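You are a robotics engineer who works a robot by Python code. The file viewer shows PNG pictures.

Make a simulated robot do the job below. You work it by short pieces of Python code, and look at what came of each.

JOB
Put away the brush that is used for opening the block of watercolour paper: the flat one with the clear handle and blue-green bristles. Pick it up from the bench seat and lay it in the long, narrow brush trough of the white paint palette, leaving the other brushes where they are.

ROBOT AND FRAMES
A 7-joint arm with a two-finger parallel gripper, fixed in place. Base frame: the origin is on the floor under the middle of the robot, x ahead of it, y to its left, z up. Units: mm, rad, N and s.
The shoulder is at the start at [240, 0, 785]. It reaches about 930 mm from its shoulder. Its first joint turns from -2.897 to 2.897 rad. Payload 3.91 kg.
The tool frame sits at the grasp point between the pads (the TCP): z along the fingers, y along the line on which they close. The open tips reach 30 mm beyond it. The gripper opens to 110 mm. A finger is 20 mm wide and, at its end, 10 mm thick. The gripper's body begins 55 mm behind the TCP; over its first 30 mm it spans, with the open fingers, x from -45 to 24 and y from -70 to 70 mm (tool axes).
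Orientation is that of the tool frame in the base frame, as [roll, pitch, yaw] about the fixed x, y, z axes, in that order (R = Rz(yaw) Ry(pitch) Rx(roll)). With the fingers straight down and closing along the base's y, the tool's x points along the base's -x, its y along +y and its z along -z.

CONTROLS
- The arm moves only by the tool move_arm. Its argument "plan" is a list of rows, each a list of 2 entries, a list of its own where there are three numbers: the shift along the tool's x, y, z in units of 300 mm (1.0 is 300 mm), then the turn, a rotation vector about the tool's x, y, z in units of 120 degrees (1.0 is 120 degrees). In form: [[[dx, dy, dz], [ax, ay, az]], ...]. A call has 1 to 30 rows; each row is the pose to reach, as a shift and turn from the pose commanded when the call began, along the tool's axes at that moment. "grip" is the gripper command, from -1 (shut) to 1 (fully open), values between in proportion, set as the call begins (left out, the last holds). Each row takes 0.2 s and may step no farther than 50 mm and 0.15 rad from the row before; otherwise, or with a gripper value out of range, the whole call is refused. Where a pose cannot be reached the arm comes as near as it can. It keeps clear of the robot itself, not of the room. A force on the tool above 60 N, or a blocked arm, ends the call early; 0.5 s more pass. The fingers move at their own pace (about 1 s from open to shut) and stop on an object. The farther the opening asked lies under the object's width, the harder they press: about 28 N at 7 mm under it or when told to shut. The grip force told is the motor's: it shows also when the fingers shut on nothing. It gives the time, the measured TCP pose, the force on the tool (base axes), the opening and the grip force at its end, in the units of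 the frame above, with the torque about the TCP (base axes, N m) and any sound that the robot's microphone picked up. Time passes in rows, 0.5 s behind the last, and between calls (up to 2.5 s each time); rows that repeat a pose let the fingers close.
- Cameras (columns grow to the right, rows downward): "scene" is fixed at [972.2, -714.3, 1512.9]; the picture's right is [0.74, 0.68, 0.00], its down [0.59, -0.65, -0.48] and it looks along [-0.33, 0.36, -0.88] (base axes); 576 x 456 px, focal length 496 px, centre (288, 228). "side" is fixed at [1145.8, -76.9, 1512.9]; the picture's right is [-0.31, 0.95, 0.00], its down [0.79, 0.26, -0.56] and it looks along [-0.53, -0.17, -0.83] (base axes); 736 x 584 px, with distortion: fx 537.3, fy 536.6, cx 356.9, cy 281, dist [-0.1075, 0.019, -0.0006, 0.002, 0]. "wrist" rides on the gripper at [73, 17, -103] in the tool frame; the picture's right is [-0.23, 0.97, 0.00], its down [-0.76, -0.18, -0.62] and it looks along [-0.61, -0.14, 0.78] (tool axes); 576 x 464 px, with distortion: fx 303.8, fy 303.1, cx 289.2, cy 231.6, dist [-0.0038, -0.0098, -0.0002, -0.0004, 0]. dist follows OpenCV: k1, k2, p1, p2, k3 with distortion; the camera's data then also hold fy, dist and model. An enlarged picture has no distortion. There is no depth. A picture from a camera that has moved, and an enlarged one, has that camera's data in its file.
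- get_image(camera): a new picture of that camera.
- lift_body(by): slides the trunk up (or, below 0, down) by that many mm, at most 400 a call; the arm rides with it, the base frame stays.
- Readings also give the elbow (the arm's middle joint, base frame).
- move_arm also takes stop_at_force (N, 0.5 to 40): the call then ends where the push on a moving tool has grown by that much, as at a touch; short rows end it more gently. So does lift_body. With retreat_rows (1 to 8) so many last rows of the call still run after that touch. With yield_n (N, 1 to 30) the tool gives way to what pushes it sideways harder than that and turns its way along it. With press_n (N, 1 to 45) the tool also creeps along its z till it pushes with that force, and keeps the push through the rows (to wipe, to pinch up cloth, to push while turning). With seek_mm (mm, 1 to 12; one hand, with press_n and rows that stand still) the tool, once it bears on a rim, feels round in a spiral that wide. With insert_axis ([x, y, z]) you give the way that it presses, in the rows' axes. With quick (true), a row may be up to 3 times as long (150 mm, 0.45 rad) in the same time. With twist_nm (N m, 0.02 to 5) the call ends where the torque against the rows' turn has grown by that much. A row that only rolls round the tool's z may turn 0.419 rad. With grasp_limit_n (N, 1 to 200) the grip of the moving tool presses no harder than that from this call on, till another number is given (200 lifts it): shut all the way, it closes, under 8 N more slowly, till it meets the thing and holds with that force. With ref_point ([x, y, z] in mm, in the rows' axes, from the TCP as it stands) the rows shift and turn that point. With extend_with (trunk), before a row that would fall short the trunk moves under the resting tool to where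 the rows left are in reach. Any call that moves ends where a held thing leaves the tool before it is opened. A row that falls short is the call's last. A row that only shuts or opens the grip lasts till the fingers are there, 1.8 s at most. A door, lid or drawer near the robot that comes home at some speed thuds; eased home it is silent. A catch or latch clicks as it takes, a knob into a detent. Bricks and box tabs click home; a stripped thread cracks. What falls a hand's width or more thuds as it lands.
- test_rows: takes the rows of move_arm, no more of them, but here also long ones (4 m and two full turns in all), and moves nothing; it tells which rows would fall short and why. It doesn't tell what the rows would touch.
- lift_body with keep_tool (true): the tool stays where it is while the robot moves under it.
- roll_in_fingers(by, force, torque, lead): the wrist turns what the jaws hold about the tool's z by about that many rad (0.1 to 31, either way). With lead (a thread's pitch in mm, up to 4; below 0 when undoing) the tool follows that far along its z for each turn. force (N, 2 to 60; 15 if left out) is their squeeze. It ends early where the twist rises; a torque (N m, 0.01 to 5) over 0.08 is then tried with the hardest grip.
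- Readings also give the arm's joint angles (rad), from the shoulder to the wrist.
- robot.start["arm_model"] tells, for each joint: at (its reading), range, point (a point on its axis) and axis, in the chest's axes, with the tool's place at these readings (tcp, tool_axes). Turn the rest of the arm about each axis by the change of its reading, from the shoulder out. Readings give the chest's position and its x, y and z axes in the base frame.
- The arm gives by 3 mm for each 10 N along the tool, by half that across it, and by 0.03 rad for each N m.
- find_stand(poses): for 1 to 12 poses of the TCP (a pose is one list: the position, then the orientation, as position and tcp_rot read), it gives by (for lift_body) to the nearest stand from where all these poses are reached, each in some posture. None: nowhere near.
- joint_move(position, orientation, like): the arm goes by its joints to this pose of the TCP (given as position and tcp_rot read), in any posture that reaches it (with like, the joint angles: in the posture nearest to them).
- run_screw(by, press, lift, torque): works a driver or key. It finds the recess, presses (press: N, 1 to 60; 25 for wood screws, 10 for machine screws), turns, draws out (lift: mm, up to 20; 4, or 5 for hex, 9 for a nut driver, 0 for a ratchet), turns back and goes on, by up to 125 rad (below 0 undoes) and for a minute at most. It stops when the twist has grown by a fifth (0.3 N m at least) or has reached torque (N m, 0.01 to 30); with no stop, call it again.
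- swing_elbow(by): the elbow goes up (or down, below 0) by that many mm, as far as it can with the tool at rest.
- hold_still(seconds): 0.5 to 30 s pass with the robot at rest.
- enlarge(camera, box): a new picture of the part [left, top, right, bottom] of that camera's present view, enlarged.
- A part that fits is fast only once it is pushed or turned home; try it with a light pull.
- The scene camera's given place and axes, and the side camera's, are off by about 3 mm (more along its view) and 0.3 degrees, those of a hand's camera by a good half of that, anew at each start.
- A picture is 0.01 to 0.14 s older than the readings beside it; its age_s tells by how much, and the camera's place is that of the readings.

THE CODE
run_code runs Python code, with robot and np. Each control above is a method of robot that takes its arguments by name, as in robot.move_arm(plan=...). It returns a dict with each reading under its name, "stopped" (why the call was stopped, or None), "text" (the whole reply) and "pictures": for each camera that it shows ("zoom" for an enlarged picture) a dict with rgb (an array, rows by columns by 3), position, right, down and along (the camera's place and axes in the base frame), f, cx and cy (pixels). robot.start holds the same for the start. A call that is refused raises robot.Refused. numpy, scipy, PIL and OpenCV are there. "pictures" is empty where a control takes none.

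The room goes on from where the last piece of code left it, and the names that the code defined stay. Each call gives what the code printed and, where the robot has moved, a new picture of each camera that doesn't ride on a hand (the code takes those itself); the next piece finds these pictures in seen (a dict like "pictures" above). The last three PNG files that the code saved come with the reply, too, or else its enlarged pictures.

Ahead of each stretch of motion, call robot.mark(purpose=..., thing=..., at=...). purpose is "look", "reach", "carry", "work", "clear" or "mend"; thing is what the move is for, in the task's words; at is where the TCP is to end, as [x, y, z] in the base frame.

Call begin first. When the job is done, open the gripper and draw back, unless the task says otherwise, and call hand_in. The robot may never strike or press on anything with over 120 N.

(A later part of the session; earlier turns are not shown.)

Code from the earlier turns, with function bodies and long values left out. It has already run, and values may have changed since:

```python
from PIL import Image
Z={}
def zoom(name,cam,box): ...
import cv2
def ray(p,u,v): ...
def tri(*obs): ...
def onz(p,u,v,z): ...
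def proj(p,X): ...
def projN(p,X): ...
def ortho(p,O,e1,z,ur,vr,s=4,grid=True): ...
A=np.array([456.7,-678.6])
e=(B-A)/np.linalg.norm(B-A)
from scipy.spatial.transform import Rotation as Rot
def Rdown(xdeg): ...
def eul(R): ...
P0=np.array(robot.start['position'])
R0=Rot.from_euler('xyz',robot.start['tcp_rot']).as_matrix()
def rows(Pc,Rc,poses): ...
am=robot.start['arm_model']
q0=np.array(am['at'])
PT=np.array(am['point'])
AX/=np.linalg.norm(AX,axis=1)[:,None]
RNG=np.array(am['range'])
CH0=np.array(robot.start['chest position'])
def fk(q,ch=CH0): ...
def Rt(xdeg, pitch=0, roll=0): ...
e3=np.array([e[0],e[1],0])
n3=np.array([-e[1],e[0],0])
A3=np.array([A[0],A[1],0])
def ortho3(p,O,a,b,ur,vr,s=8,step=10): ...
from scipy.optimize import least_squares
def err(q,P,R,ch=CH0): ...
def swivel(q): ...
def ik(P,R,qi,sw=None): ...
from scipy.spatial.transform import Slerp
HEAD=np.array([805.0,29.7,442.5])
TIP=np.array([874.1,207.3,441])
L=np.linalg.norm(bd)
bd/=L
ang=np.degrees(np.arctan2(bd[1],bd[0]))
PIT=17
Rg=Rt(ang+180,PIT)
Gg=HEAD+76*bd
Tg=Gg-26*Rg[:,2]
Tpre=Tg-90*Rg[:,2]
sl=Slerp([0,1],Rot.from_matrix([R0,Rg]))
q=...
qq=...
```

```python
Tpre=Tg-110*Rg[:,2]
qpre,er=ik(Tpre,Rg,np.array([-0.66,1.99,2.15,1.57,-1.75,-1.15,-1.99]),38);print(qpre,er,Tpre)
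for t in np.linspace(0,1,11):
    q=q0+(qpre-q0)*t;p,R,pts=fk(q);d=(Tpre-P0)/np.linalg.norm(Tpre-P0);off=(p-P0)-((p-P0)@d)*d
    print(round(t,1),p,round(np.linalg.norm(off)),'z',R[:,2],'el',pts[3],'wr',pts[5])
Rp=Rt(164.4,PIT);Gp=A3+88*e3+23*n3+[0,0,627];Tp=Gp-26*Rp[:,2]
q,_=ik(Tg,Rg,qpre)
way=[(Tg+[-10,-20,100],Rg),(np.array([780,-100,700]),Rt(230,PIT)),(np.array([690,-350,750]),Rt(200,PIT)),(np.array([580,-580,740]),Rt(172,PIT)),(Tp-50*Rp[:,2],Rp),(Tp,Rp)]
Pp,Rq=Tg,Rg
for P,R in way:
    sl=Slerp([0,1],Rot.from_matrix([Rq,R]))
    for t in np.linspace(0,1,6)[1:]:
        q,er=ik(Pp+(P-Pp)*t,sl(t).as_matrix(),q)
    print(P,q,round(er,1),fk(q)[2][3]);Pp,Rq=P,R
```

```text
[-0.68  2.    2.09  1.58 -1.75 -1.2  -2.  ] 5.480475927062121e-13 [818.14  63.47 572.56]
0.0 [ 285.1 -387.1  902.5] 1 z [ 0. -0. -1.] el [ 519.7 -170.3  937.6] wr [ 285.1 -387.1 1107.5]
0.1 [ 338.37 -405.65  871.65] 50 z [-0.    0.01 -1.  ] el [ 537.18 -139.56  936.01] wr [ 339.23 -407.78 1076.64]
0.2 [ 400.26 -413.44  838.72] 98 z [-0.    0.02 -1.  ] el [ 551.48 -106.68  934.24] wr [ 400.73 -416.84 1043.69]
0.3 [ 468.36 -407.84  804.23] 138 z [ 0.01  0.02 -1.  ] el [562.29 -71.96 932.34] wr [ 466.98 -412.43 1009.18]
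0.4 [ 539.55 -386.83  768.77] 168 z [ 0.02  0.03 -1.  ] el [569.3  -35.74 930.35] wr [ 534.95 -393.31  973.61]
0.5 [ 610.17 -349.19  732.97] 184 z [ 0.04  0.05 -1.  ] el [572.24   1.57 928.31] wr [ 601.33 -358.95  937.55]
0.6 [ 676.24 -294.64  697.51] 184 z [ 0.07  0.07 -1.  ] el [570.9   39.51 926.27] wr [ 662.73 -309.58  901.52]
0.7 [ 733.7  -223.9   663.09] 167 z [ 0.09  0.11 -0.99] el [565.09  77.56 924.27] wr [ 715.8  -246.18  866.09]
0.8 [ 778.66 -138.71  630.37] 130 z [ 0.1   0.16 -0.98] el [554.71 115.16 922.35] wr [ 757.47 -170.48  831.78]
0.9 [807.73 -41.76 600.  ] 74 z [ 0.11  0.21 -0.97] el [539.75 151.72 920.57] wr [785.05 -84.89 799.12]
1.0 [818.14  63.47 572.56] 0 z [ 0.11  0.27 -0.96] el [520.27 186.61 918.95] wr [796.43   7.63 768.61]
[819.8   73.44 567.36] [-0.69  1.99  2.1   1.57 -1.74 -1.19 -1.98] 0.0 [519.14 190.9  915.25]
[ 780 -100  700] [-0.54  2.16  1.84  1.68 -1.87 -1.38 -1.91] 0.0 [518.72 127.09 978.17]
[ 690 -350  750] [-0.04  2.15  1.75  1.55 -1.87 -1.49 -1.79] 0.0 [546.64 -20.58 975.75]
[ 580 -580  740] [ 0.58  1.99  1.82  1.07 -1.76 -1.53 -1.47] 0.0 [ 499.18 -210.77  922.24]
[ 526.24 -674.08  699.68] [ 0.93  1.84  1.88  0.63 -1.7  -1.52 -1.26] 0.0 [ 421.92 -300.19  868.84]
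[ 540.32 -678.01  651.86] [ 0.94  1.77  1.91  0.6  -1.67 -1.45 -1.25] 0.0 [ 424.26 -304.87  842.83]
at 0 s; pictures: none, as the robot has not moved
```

```python
robot.mark(purpose='reach',thing='flat brush with the clear handle and blue-green bristles',at=[float(x) for x in Tg])
r=robot.joint_move(position=[float(x) for x in Tpre],orientation=[float(x) for x in eul(Rg)],like=[float(x) for x in qpre])
print(r['text'])
def wrist(name):
    p=robot.get_image(camera='wrist')['pictures']['wrist'];Z[name]=p;Image.fromarray(p['rgb']).save(name+'.png');return p
w=wrist('w1');print({a:b for a,b in w.items() if a!='rgb'})
for X in (HEAD,Gg,TIP): print(proj('w1',X))
r1=r
```

```text
time_s: 3.0
position: [818.2, 64.1, 573.3]
tcp_rot: [-3.139, 0.294, -1.941]
force: [-0.5, -1.0, -0.8]
ft_torque: [0.01, 0.02, 0.0]
opening: 110.0
grasp_force: 0.0
joint angles: [-0.712, 1.944, 2.019, 1.583, -1.684, -1.255, -2.004]
elbow: [519.3, 199.5, 903.6]
trunk travel left (down, up): [-300.0, 382.0]
chest position: [139.9, 1.1, 785.8]
chest axes: [[1.0, 0.0002, 0.0001], [-0.0002, 1.0, 0.0001], [-0.0001, -0.0001, 1.0]]
{'position': array([766.5, -21.8, 650.5]), 'right': array([-0.83,  0.56,  0.06]), 'down': array([0.36, 0.45, 0.82]), 'along': array([ 0.43,  0.7 , -0.57]), 'f': 303.8, 'cx': 289.2, 'cy': 231.6, 'fy': 303.1, 'dist': array([-0.  , -0.01, -0.  , -0.  ,  0.  ]), 'model': 'radial', 'age_s': 0.049}
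[261.34  -2.06]
[290.12 112.92]
[312.96 204.16]
at 3 s; pictures: scene, side, w1.png
```

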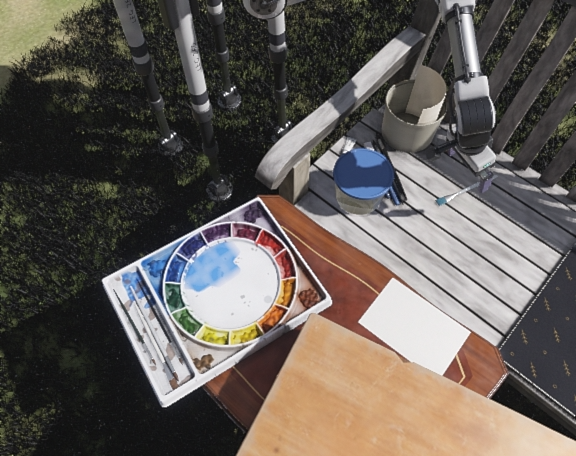

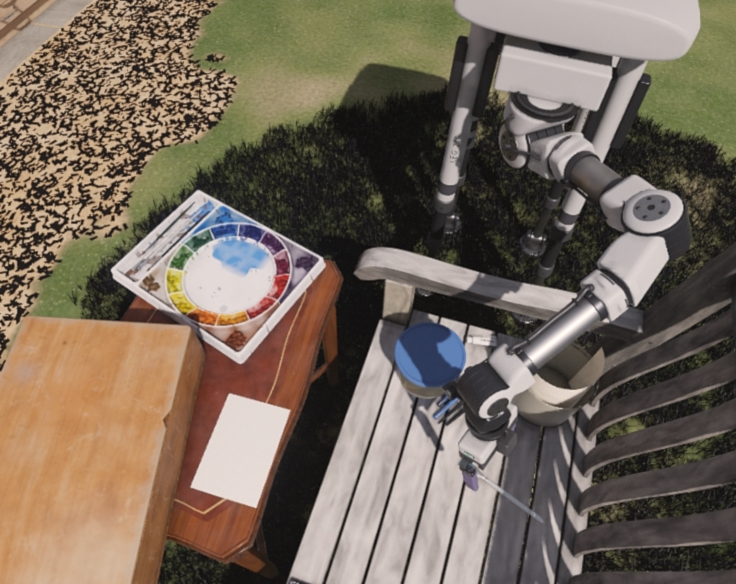

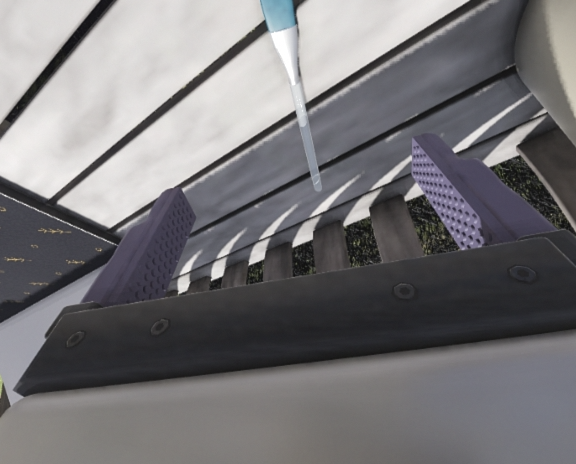

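```python
zoom('w1_a','wrist',[235,0,355,97])
zoom('w1_b','wrist',[250,100,370,197])
zoom('g1_side','side',[430,420,550,515])
```

```text
w1_a (461, 576, 3) {'position': array([766.5, -21.8, 650.5]), 'right': array([-0.83,  0.56,  0.06]), 'down': array([0.36, 0.45, 0.82]), 'along': array([ 0.43,  0.7 , -0.57]), 'f': 1421.0, 'cx': 260.1, 'cy': 1092.5, 'age_s': 0.049}
w1_b (461, 576, 3) {'position': array([766.5, -21.8, 650.5]), 'right': array([-0.83,  0.56,  0.06]), 'down': array([0.36, 0.45, 0.82]), 'along': array([ 0.43,  0.7 , -0.57]), 'f': 1436.9, 'cx': 189.1, 'cy': 624.8, 'age_s': 0.049}
g1_side (582, 736, 3) {'position': array([1145.8,  -76.9, 1512.9]), 'right': array([-0.31,  0.95,  0.  ]), 'down': array([ 0.79,  0.26, -0.56]), 'along': array([-0.53, -0.17, -0.83]), 'f': 3063.6, 'cx': -410.7, 'cy': -801.0, 'age_s': 0.024}
at 3 s; pictures: w1_a.png, w1_b.png, g1_side.png
```

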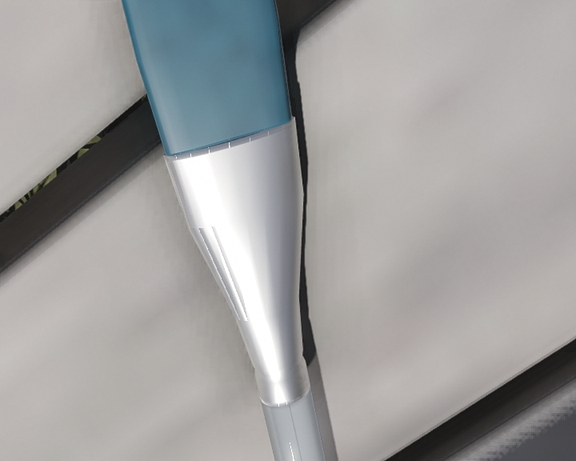

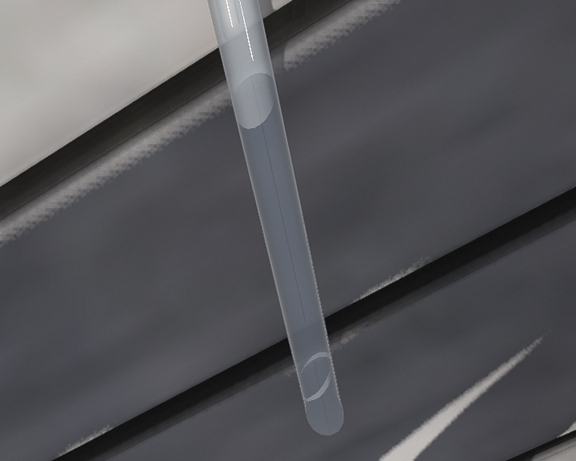

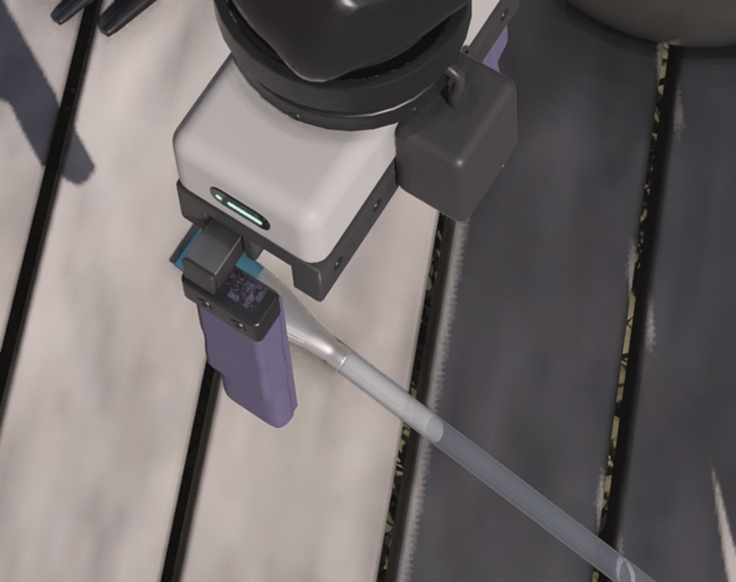

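```python
zoom('g1_scene','scene',[420,130,516,206])
zoom('w1_l','wrist',[120,170,216,247])
zoom('w1_r','wrist',[390,115,486,192])
```

```text
g1_scene (456, 576, 3) {'position': array([ 972.2, -714.3, 1512.9]), 'right': array([0.74, 0.68, 0.  ]), 'down': array([ 0.59, -0.65, -0.48]), 'along': array([-0.33,  0.36, -0.88]), 'f': 2977.8, 'cx': -792.0, 'cy': 588.0, 'age_s': 0.033}
w1_l (461, 576, 3) {'position': array([766.5, -21.8, 650.5]), 'right': array([-0.83,  0.56,  0.06]), 'down': array([0.36, 0.45, 0.82]), 'along': array([ 0.43,  0.7 , -0.57]), 'f': 1809.0, 'cx': 1010.5, 'cy': 368.5, 'age_s': 0.049}
w1_r (461, 576, 3) {'position': array([766.5, -21.8, 650.5]), 'right': array([-0.83,  0.56,  0.06]), 'down': array([0.36, 0.45, 0.82]), 'along': array([ 0.43,  0.7 , -0.57]), 'f': 1799.2, 'cx': -597.3, 'cy': 696.1, 'age_s': 0.049}
at 3 s; pictures: g1_scene.png, w1_l.png, w1_r.png
```

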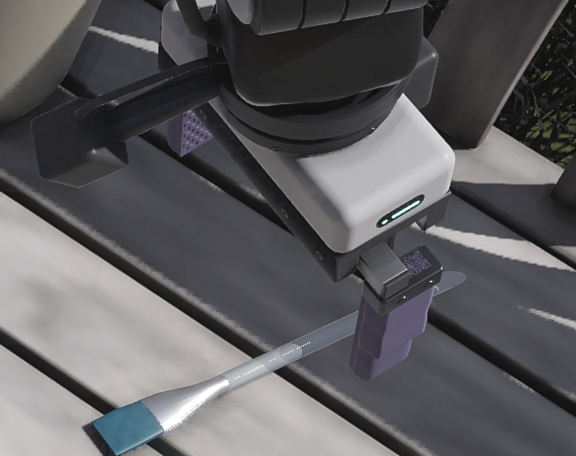

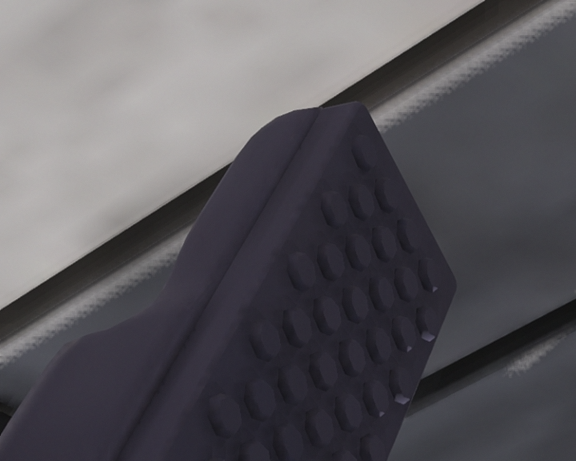

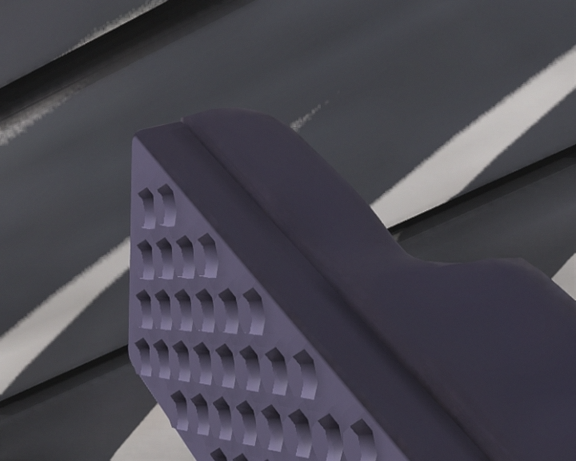

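```python
def pose(r): return np.array(r['position'],float),Rot.from_euler('xyz',r['tcp_rot']).as_matrix()
P1,R1=pose(r1)
def overlay(name,P,R,half=55,k=2,crop=None,cam=None):
    p=cam or Z[name];im=cv2.resize(Z[name]['rgb'],None,fx=k,fy=k,interpolation=cv2.INTER_CUBIC)
    for s in(-1,1):
        c={(a,b,z):proj(p,P+R@np.array([a*10,s*(half+b*10),z])) for a in(-1,1) for b in(0,1) for z in(30,0)}
        for k1 in c:
            for k2 in c:
                if sum(x!=y for x,y in zip(k1,k2))==1 and (k1[2]==30 or k2[2]==30):
                    cv2.line(im,tuple(int(round((v+.5)*k-.5)) for v in c[k1]),tuple(int(round((v+.5)*k-.5)) for v in c[k2]),(255,255,0),1,cv2.LINE_AA)
    return im
Image.fromarray(overlay('g1_scene',P1,R1)).save('a.png')
Image.fromarray(overlay('g1_side',P1,R1)).save('b.png')
Image.fromarray(np.hstack([overlay('g_scene',P0,R0,k=1),overlay('g_side',P0,R0,k=1)[60:516]])).save('c.png')
for n,s in(('w1_l',-1),('w1_r',1)):
    for a in(1,-1): print(n,a,proj(n,P1+R1@[a*10,s*55,30]))
print(R1.T@(Z['w1']['position']-P1),R0.T@(Z['w0']['position']-P0))
for n,a,b,c in [('f1',(212,168),(143,284),('w1_a',294,120)),('f2',(187,207),(166,316),('w1_a',164,157)),('junc',(287,255),(229,266),('w1_a',285,397)),('tip',(610,504),(471,158),('w1_b',327,435))]:
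    print(n,*tri(('b_side',*a),c),*tri(('b_scene',*b),c))
```

```text
w1_l 1 [348.59  99.35]
w1_l -1 [447.5 287.7]
w1_r 1 [ 86.27 142.69]
w1_r -1 [ 85.25 373.36]
[  72.18   16.85 -102.56] [  72.91   18.4  -103.24]
f1 [800.15  59.73 418.74] [1.59 1.59] [800.02  57.36 437.99] [4.2 4.2]
f2 [817.69  52.95 420.07] [0.92 0.92] [816.48  51.08 437.33] [3.82 3.82]
junc [822.98  91.41 422.03] [1.92 1.92] [822.14  92.16 432.77] [4.45 4.45]
tip [870.07 213.32 419.88] [1.83 1.83] [870.46 223.54 417.37] [4.19 4.19]
at 3 s; pictures: a.png, b.png, c.png
```

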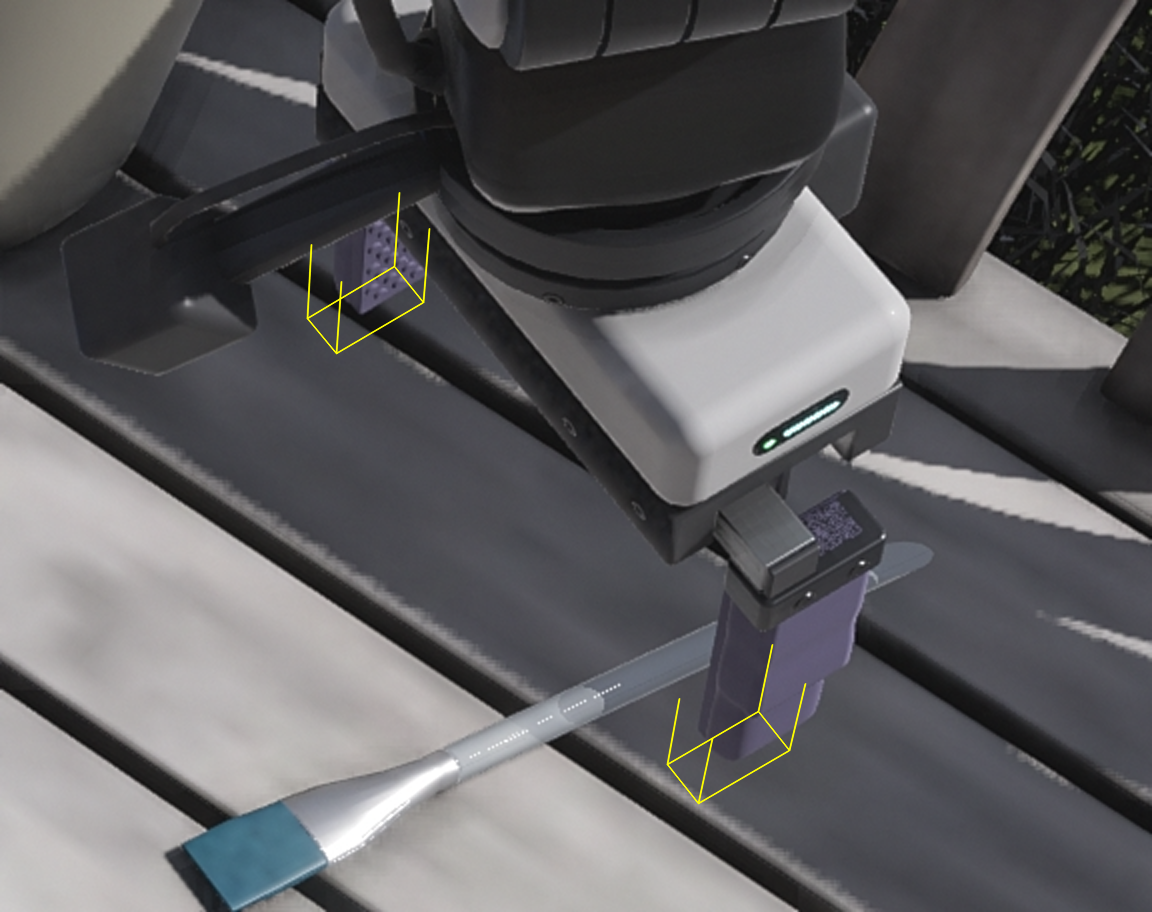

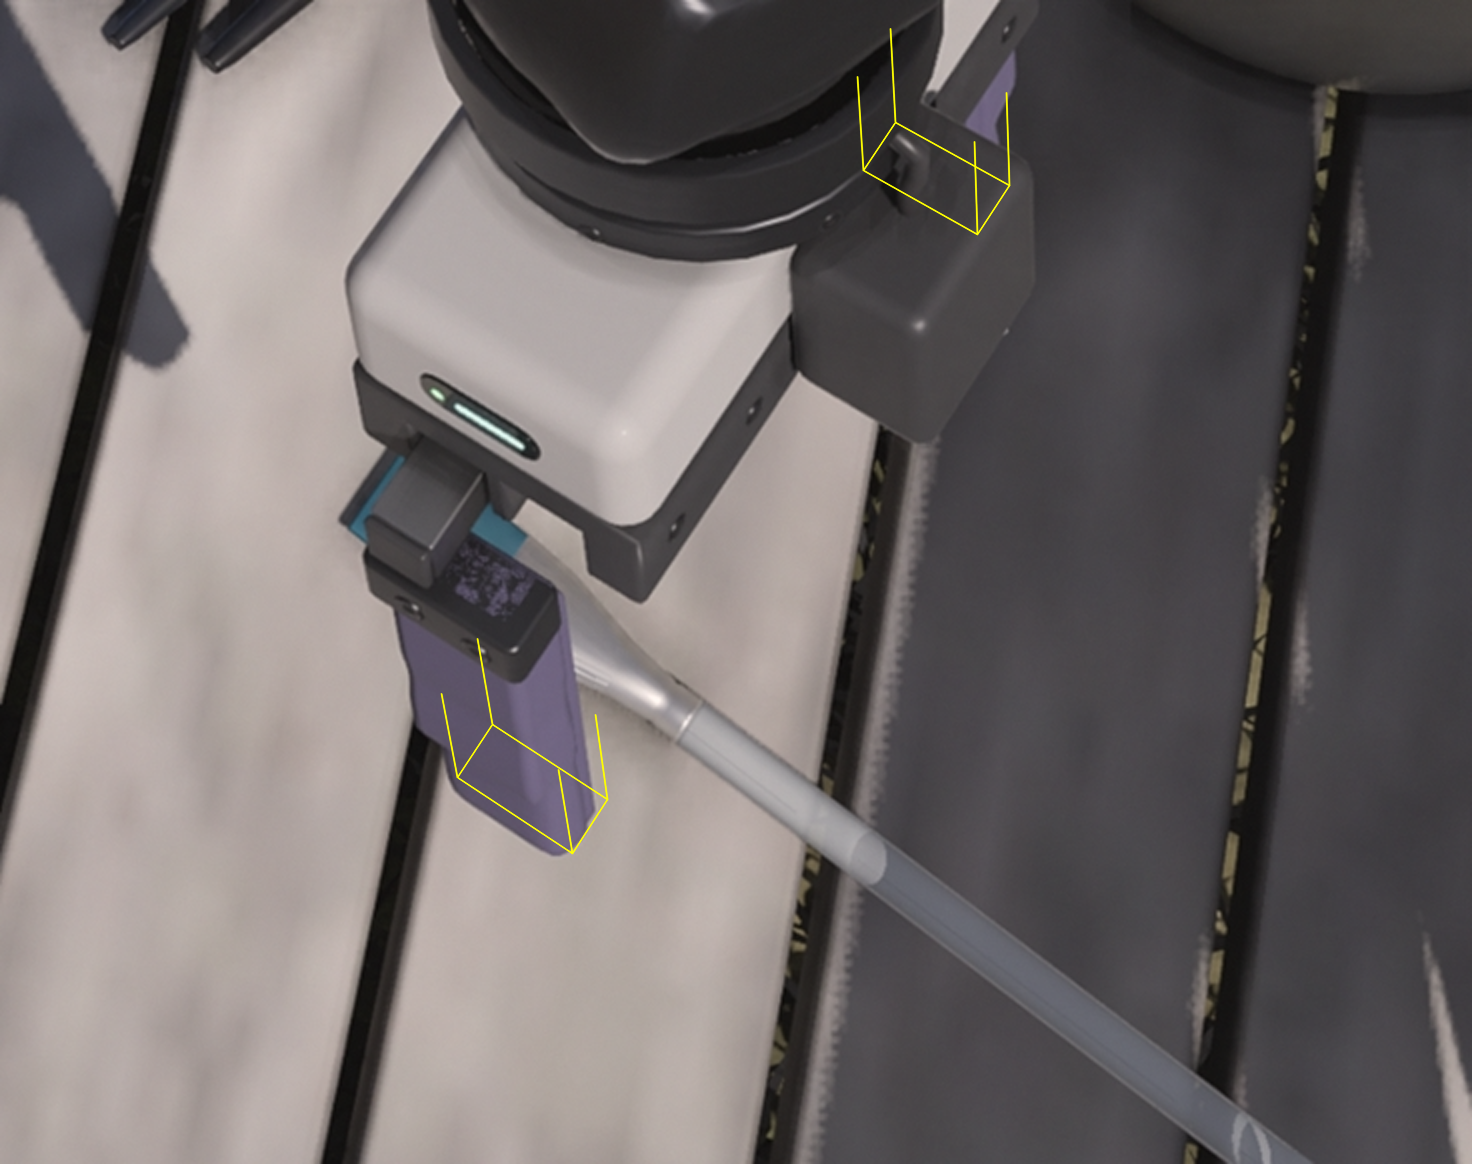

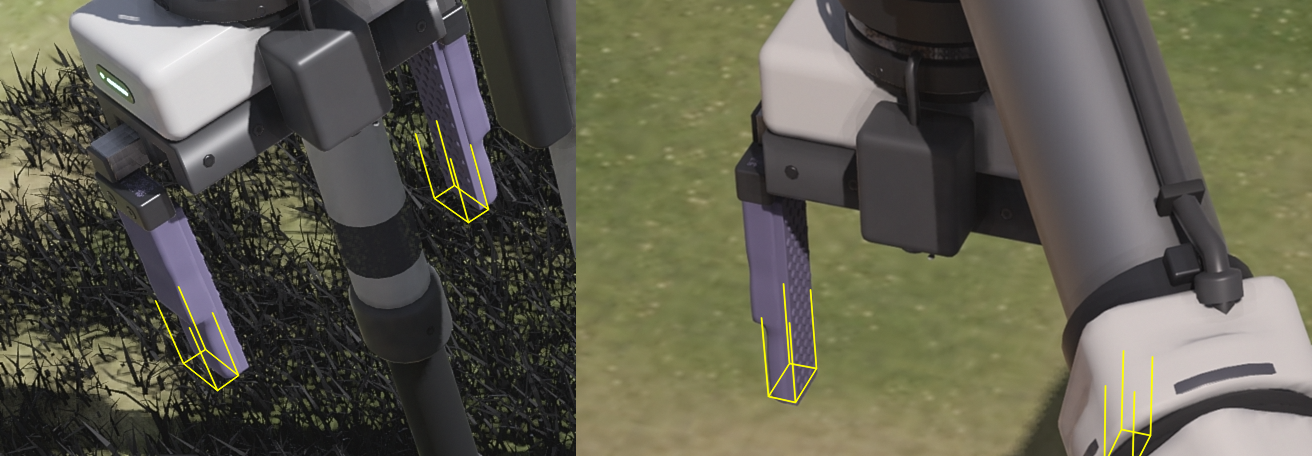

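```python
POSE={0:(P0,R0),1:(P1,R1)}
CAMOF={}
for k,p in Z.items():
    if np.allclose(p['position'],Z['scene']['position']): CAMOF[k]=('scene',None)
    elif np.allclose(p['position'],Z['side']['position']): CAMOF[k]=('side',None)
    elif np.allclose(p['position'],Z['w0']['position']): CAMOF[k]=('wrist',0)
    else: CAMOF[k]=('wrist',1)
def cor(name,C):
    p=dict(Z[name]);c,i=CAMOF[name];x=C[c]
    M=np.column_stack([p['right'],p['down'],p['along']])
    p['position']=p['position']+M@x[:3];M2=M@Rot.from_rotvec(x[3:]).as_matrix()
    p['right'],p['down'],p['along']=M2.T;return p
# (image,pose,tool point,u,v,sigma px)
KN=[('g1_scene',1,(10,55,30),181,156,2),('g1_scene',1,(10,-55,30),349.5,364,2),('g1_scene',1,(10,-65,30),364,381.5,3),
    ('g1_side',1,(-10,-55,30),297.5,405.5,2),('g1_side',1,(-10,-65,30),281,430.5,3),
    ('g_scene',0,(-10,-55,30),249,367,2.5),('g_scene',0,(-10,-65,30),228,381,3),('g_scene',0,(-10,55,30),479,210,2.5),
    ('g_side',0,(-10,-55,30),221,465,2.5),('g_side',0,(10,-55,30),242,431,3),
    ('w1_l',1,(10,-55,30),360,99,4),('w1_l',1,(-10,-55,30),459,286,4),('w1_r',1,(10,55,30),133,134,4),('w1_r',1,(-10,55,30),128,363,4)]
FP={'f1':[('b_side',212,168),('b_scene',143,284),('w1_a',294,120)],
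    'f2':[('b_side',187,207),('b_scene',166,316),('w1_a',164,157)],
    'junc':[('b_side',287,255),('b_scene',229,266),('w1_a',285,397)],
    'tip':[('b_side',610,504),('b_scene',471,158),('w1_b',327,435)],
    'c1':[('b_side',154,123),('b_scene',92,306)],'c2':[('b_side',128,163),('b_scene',118,338)]}
for n,a,b in [('green end',(496,111),(142,98)),('green tip',(231,368),(263,316)),('green ferr',(306,296),(227,253)),('white end',(527,153),(190,89)),('white tip',(187,462),(327,361)),('black end',(565,158),(208,69)),('black tip',(257,447),(338,313)),('cream end',(469,190),(199,132))]:
    FP[n]=[('p_side',*a),('p_scene',*b)]
def BA(verbose=True):
    names=list(FP);ps=list(POSE)
    X0=np.array([tri(*FP[n])[0] for n in names])
    def unpack(x):
        C={'scene':x[0:6]*SC,'side':x[6:12]*SC,'wrist':x[12:18]*SC*0.6};d=x[18:18+3*len(ps)].reshape(-1,3)*0.5
        return C,dict(zip(ps,d)),X0+x[18+3*len(ps):].reshape(-1,3)
    def f(x,lab=None):
        C,D,X=unpack(x);res=[x[:18+3*len(ps)]];cams={}
        def cam(n):
            if n not in cams:
                p=cor(n,C)
                if CAMOF[n][0]=='wrist': p['position']=p['position']+D[CAMOF[n][1]]
                cams[n]=p
            return cams[n]
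        for n,i,t,u,v,s in KN:
            P,R=POSE[i];e_=proj(cam(n),P+D[i]+R@np.array(t,float))-[u,v];res.append(e_/s)
            if lab is not None: lab.append((n,t,e_))
        for n,Xn in zip(names,X):
            for im,u,v in FP[n]:
                e_=proj(cam(im),Xn)-[u,v];res.append(e_/(3. if CAMOF[im][0]=='wrist' else 1.5))
                if lab is not None: lab.append((im,n,e_))
        return np.concatenate(res)
    s=least_squares(f,np.zeros(18+3*len(ps)+3*len(names)))
    C,D,X=unpack(s.x);cov=np.linalg.inv(s.jac.T@s.jac);sd=np.sqrt(np.diag(cov))[18+3*len(ps):].reshape(-1,3)
    if verbose:
        lab=[];f(s.x,lab)
        print('cost',2*s.cost,'big:',[(a,b,c.round(1)) for a,b,c in lab if np.abs(c).max()>3])
        for c in C: print(c,C[c][:3],np.degrees(C[c][3:]))
        print(D)
        for n,x,d in zip(names,X,sd): print(n,x,d)
    return C,D,dict(zip(names,X))
SC=np.array([3,3,5,*[np.radians(0.3)]*3])
C,D,XP=BA()
```

```text
cost 21.142556883059655 big: [('w1_r', (-10, 55, 30), array([-1.6,  5.2]))]
scene [-2.91  0.98  0.06] [-0.22 -0.13  0.19]
side [ 0.83 -1.01 -0.18] [-0.   -0.02 -0.14]
wrist [-2.18  0.02  3.14] [0.08 0.01 0.04]
{0: array([ 0.13,  0.11, -0.05]), 1: array([-0.05, -0.06,  0.05])}
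f1 [801.21  58.78 425.31] [0.63 0.79 1.48]
f2 [818.19  52.11 425.76] [0.63 0.76 1.39]
junc [823.47  90.47 426.36] [0.65 0.85 1.39]
tip [870.05 212.75 421.29] [0.74 1.07 1.45]
c1 [791.72  34.86 425.27] [0.81 0.91 1.8 ]
c2 [809.03  28.72 425.56] [0.79 0.9  1.78]
green end [ 476.89 -682.39  611.84] [1.68 1.21 2.34]
green tip [ 650.21 -722.68  610.69] [1.38 1.2  2.27]
green ferr [ 602.93 -712.32  610.08] [1.45 1.2  2.28]
white end [ 495.82 -656.19  611.45] [1.62 1.16 2.28]
white tip [ 700.87 -713.89  610.82] [1.29 1.18 2.24]
black end [ 492.53 -638.29  610.51] [1.61 1.13 2.27]
black tip [ 684.   -689.54  610.36] [1.3  1.14 2.21]
cream end [ 524.3  -671.78  610.66] [1.57 1.17 2.28]
at 3 s; pictures: none, as the robot has not moved
```

```python
def grip_for(mm): return -1+2*mm/110
CMD=[Tpre.copy(),Rg.copy()]
def path(P,R,n,via=None):
    Pc,Rc=CMD;sl=Slerp([0,1],Rot.from_matrix([Rc,R]));out=[]
    for i in range(1,n+1):
        s=0.5-0.5*np.cos(np.pi*i/n)
        out.append((Pc+(np.array(P)-Pc)*s,sl(min(s,1)).as_matrix()))
    return out
def go(poses,**kw):
    r=robot.move_arm(plan=rows(CMD[0],CMD[1],poses),**kw)
    CMD[0],CMD[1]=np.array(poses[-1][0],float),poses[-1][1]
    print(r['text']);print('cmd',CMD[0],eul(CMD[1]).round(3).tolist());return r
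HEAD=(XP['c1']+XP['c2'])/2;TIP=XP['tip'];bd=TIP-HEAD;bd[2]=0;L=np.linalg.norm(bd);bd/=L;ang=np.degrees(np.arctan2(bd[1],bd[0]));print(L,ang,(XP['junc']-HEAD)@bd)
Rg=Rt(ang+180,PIT);cn=HEAD+71*bd;cn[2]=422.5;Tg=cn-Rg@[10,0,30];print(Tg)
robot.mark(purpose='reach',thing='flat brush with the clear handle and blue-green bristles',at=[float(x) for x in Tg])
r2=go(path(Tg-25*Rg[:,2],Rg,6),grip=grip_for(30))
wrist('w2');POSE[2]=pose(r2);CAMOF['w2']=('wrist',2)
```

```text
193.9033692760383 68.94168588808473 63.05818400965895
[826.17  98.79 454.11]
time_s: 4.7
position: [823.5, 92.3, 478.0]
tcp_rot: [3.14, 0.294, -1.942]
force: [0.4, -0.5, 0.1]
ft_torque: [0.0, -0.03, 0.02]
opening: 29.4
grasp_force: 0.2
joint angles: [-0.712, 1.758, 2.091, 1.499, -1.518, -1.187, -2.004]
elbow: [529.4, 209.9, 837.7]
joints allow a turn about the tool's z of: [4.887, -1.047]
trunk travel left (down, up): [-300.0, 382.0]
chest position: [139.7, -1.3, 787.0]
chest axes: [[1.0, 0.0, 0.0002], [0.0, 1.0, 0.0001], [-0.0002, -0.0001, 1.0]]
cmd [823.55  91.97 478.02] [-3.142, 0.297, -1.938]
at 5 s; pictures: scene, side, w2.png
```

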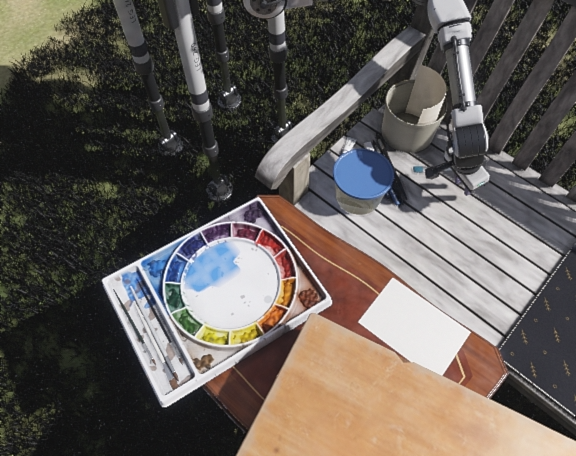

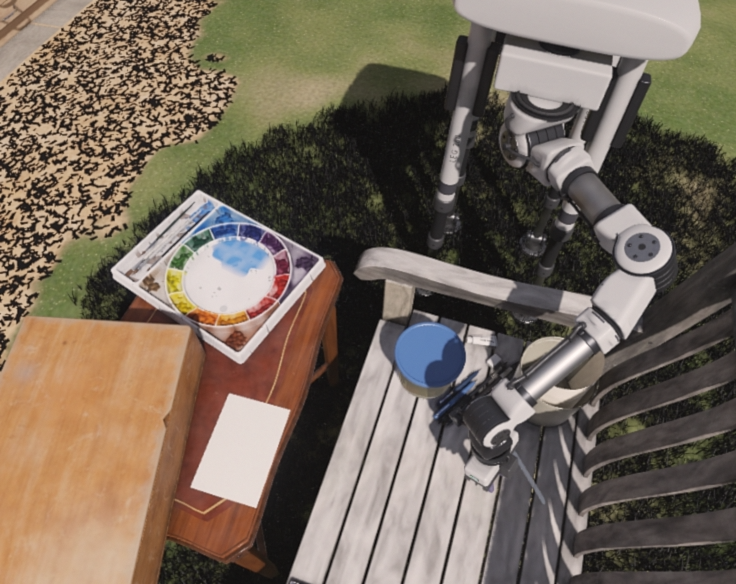

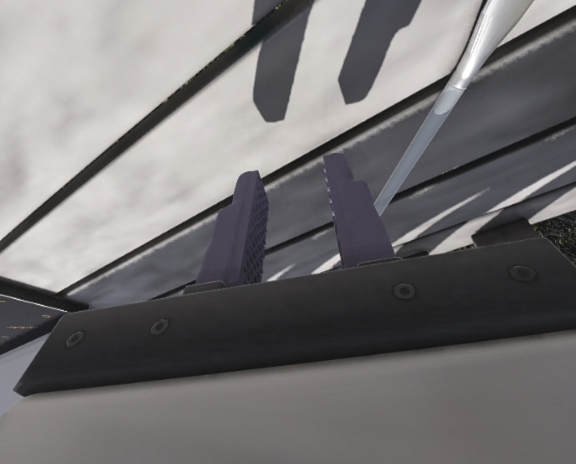

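```python
def zm(name,cam,box,i=None):
    zoom(name,cam,box);CAMOF[name]=(cam,i)
zm('b2_side','side',[440,400,570,515])
zm('b2_scene','scene',[395,125,505,212])
zm('w2_a','wrist',[410,0,560,121],2)
```

```text
b2_side (582, 736, 3) {'position': array([1145.8,  -76.9, 1512.9]), 'right': array([-0.31,  0.95,  0.  ]), 'down': array([ 0.79,  0.26, -0.56]), 'along': array([-0.53, -0.17, -0.83]), 'f': 2539.3, 'cx': -351.4, 'cy': -567.7, 'age_s': 0.014}
b2_scene (456, 576, 3) {'position': array([ 972.2, -714.3, 1512.9]), 'right': array([0.74, 0.68, 0.  ]), 'down': array([ 0.59, -0.65, -0.48]), 'along': array([-0.33,  0.36, -0.88]), 'f': 2598.8, 'cx': -560.3, 'cy': 539.6, 'age_s': 0.023}
w2_a (461, 576, 3) {'position': array([771.4,   7. , 554.9]), 'right': array([-0.83,  0.56,  0.07]), 'down': array([0.37, 0.44, 0.82]), 'along': array([ 0.42,  0.7 , -0.57]), 'f': 1099.5, 'cx': -435.1, 'cy': 862.7, 'age_s': 0.039}
at 5 s; pictures: b2_side.png, b2_scene.png, w2_a.png
```

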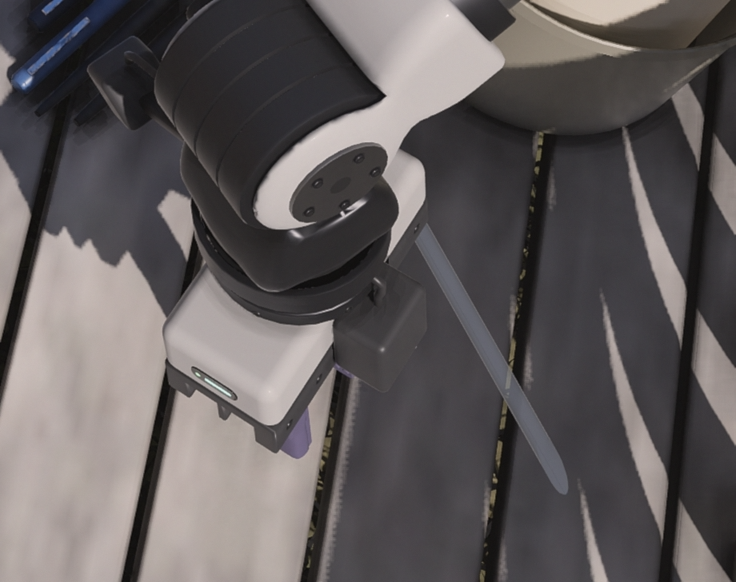

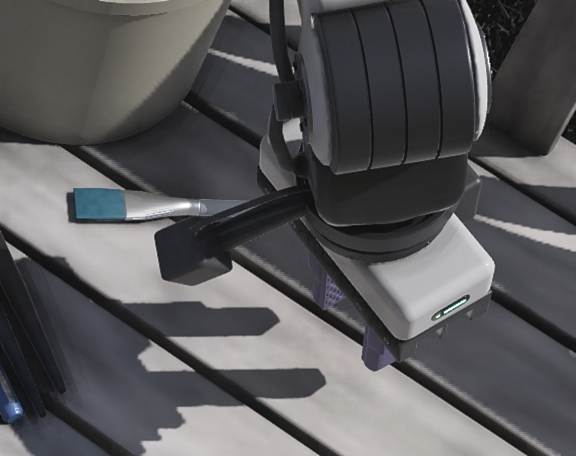

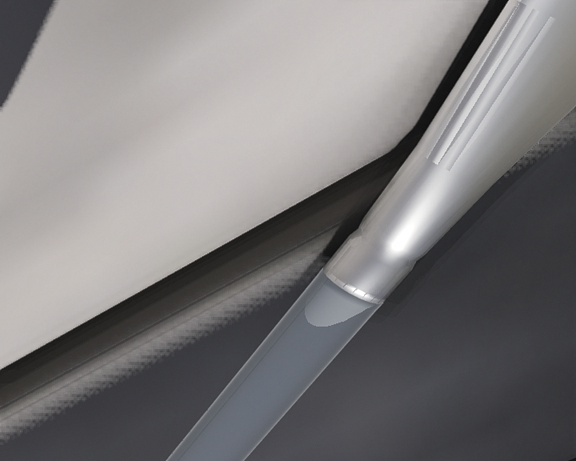

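```python
print('head',onz(cor('b2_scene',C),74,204,425.4),'ferr',onz(cor('b2_scene',C),125,204.5,425.5))
print('junc scene',onz(cor('b2_scene',C),200,207.5,426),'junc wrist',onz(cor('w2_a',C),354,283,425.5),tri((cor('b2_scene',C),200,207.5),(cor('w2_a',C),354,283)))
print('tip side',onz(cor('b2_side',C),565,493,421.3),'mid side',onz(cor('b2_side',C),424,230,425))
print('wrist handle',onz(cor('w2_a',C),205,461,425),onz(cor('w2',C),381,208,425))
zm('w2_f','wrist',[225,135,375,256],2)
zm('w2_s','wrist',[230,20,380,141],2)
wrist('w2b');print(np.abs(Z['w2b']['rgb'].astype(float)-Z['w2']['rgb']).mean())
```

```text
head [674.56  83.91 425.4 ] ferr [694.09 101.13 425.5 ]
junc scene [723.7  124.99 426.  ] junc wrist [725.84 123.77 425.5 ] (array([720.5 , 136.24, 411.64]), array([0.12, 0.12]))
tip side [823.22 210.03 421.3 ] mid side [736.12 139.23 425.  ]
wrist handle [744.85 140.92 425.  ] [804.66 181.51 425.  ]
w2_f (461, 576, 3) {'position': array([771.4,   7. , 554.9]), 'right': array([-0.83,  0.56,  0.07]), 'down': array([0.37, 0.44, 0.82]), 'along': array([ 0.42,  0.7 , -0.57]), 'f': 1152.9, 'cx': 246.9, 'cy': 367.7, 'age_s': 0.039}
w2_s (461, 576, 3) {'position': array([771.4,   7. , 554.9]), 'right': array([-0.83,  0.56,  0.07]), 'down': array([0.37, 0.44, 0.82]), 'along': array([ 0.42,  0.7 , -0.57]), 'f': 1144.2, 'cx': 227.7, 'cy': 802.9, 'age_s': 0.039}
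5.974376147429758
at 5 s; pictures: w2_f.png, w2_s.png, w2b.png
```

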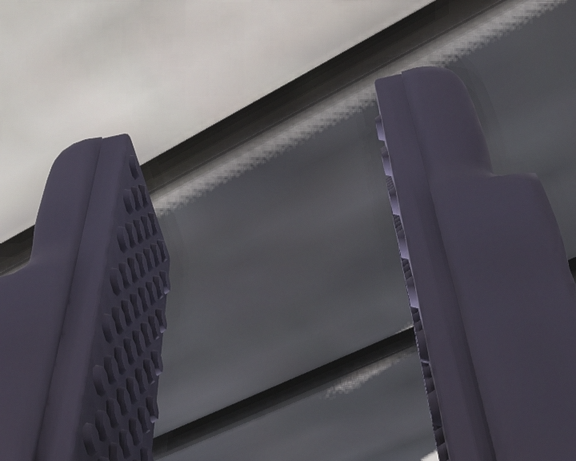

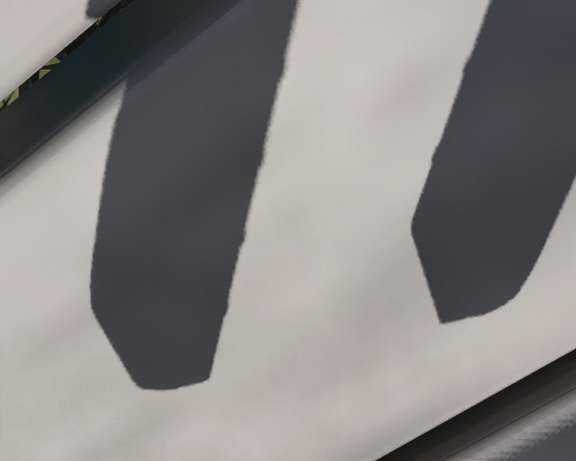

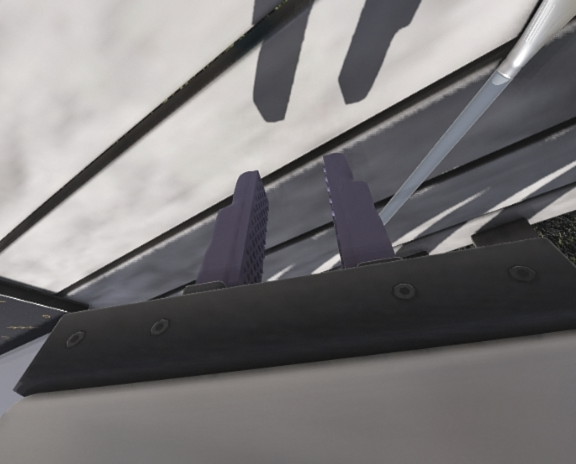

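```python
wrist('w2c');print(np.abs(cv2.GaussianBlur(Z['w2c']['rgb'],(5,5),0).astype(float)-cv2.GaussianBlur(Z['w2b']['rgb'],(5,5),0))[0:220,380:576].max())
zm('b3_side','side',[440,400,570,515])
zm('b3_scene','scene',[395,125,505,212])
zm('w3_a','wrist',[410,0,560,121],2)
```

```text
33.0
b3_side (582, 736, 3) {'position': array([1145.8,  -76.9, 1512.9]), 'right': array([-0.31,  0.95,  0.  ]), 'down': array([ 0.79,  0.26, -0.56]), 'along': array([-0.53, -0.17, -0.83]), 'f': 2539.3, 'cx': -351.4, 'cy': -567.7, 'age_s': 0.014}
b3_scene (456, 576, 3) {'position': array([ 972.2, -714.3, 1512.9]), 'right': array([0.74, 0.68, 0.  ]), 'down': array([ 0.59, -0.65, -0.48]), 'along': array([-0.33,  0.36, -0.88]), 'f': 2598.8, 'cx': -560.3, 'cy': 539.6, 'age_s': 0.023}
w3_a (461, 576, 3) {'position': array([771.4,   7. , 554.9]), 'right': array([-0.83,  0.56,  0.07]), 'down': array([0.37, 0.44, 0.82]), 'along': array([ 0.42,  0.7 , -0.57]), 'f': 1099.5, 'cx': -435.1, 'cy': 862.7, 'age_s': 0.039}
at 5 s; pictures: b3_side.png, b3_scene.png, w3_a.png
```

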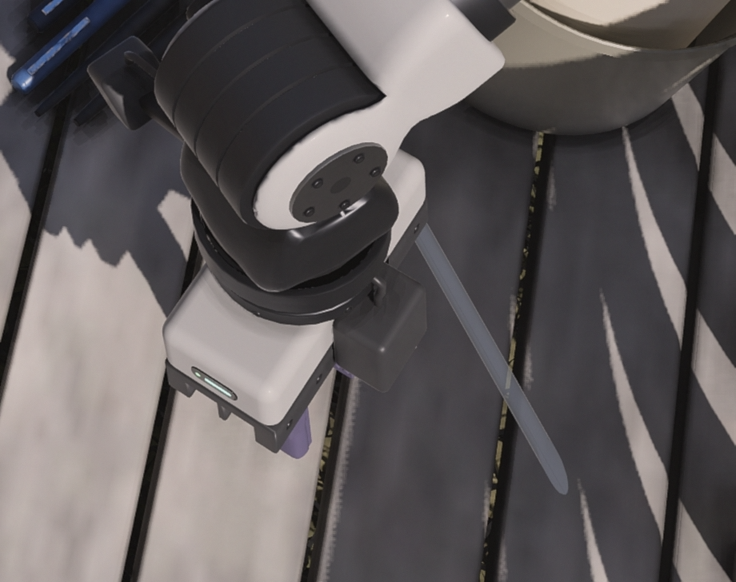

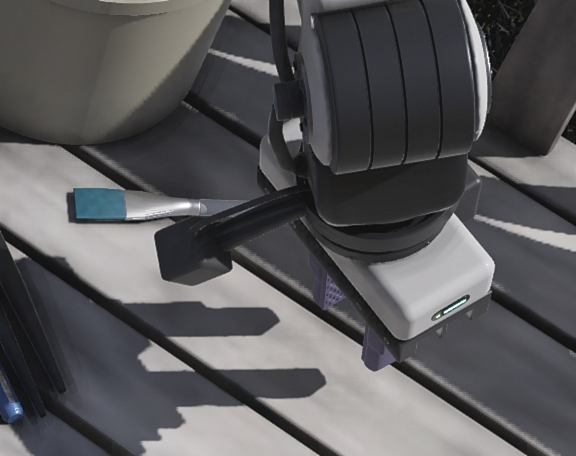

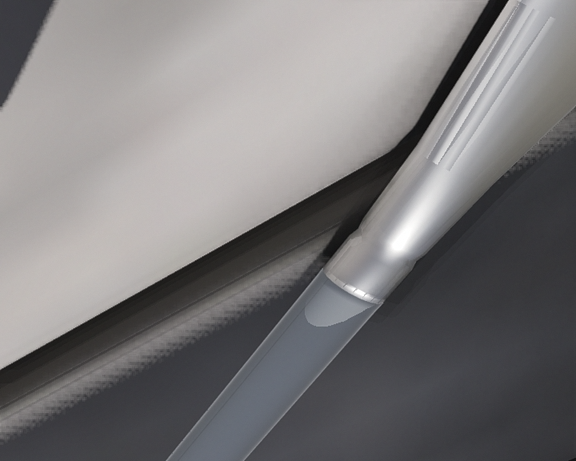

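```python
def crop(name,box,k,out):
    im=Image.fromarray(Z[name]['rgb']).crop(box);im=im.resize((im.width*k,im.height*k),Image.BICUBIC);im=np.array(im)
    im=(255*(im/255.)**0.75).astype(np.uint8)
    for u in range((box[0]//20+1)*20,box[2],20):
        x=int((u-box[0]+.5)*k);cv2.line(im,(x,0),(x,8),(255,0,0),1);cv2.putText(im,str(u),(x-10,20),0,0.4,(255,0,0),1)
    for v in range((box[1]//20+1)*20,box[3],20):
        y=int((v-box[1]+.5)*k);cv2.line(im,(0,y),(8,y),(255,0,0),1);cv2.putText(im,str(v),(10,y+4),0,0.4,(255,0,0),1)
    Image.fromarray(im).save(out);return im
crop('bench_side',(285,190,485,380),4,'a.png');crop('bench_scene',(225,95,385,275),4,'b.png')
zm('bk_scene','scene',[360,50,510,200])
Image.fromarray(Z['bk_scene']['rgb']).save('c.png')
import os;os.remove('bk_scene.png')
```

```text
bk_scene (456, 576, 3) {'position': array([ 972.2, -714.3, 1512.9]), 'right': array([0.74, 0.68, 0.  ]), 'down': array([ 0.59, -0.65, -0.48]), 'along': array([-0.33,  0.36, -0.88]), 'f': 1508.8, 'cx': -158.9, 'cy': 541.1, 'age_s': 0.023}
at 5 s; pictures: a.png, b.png, c.png
```

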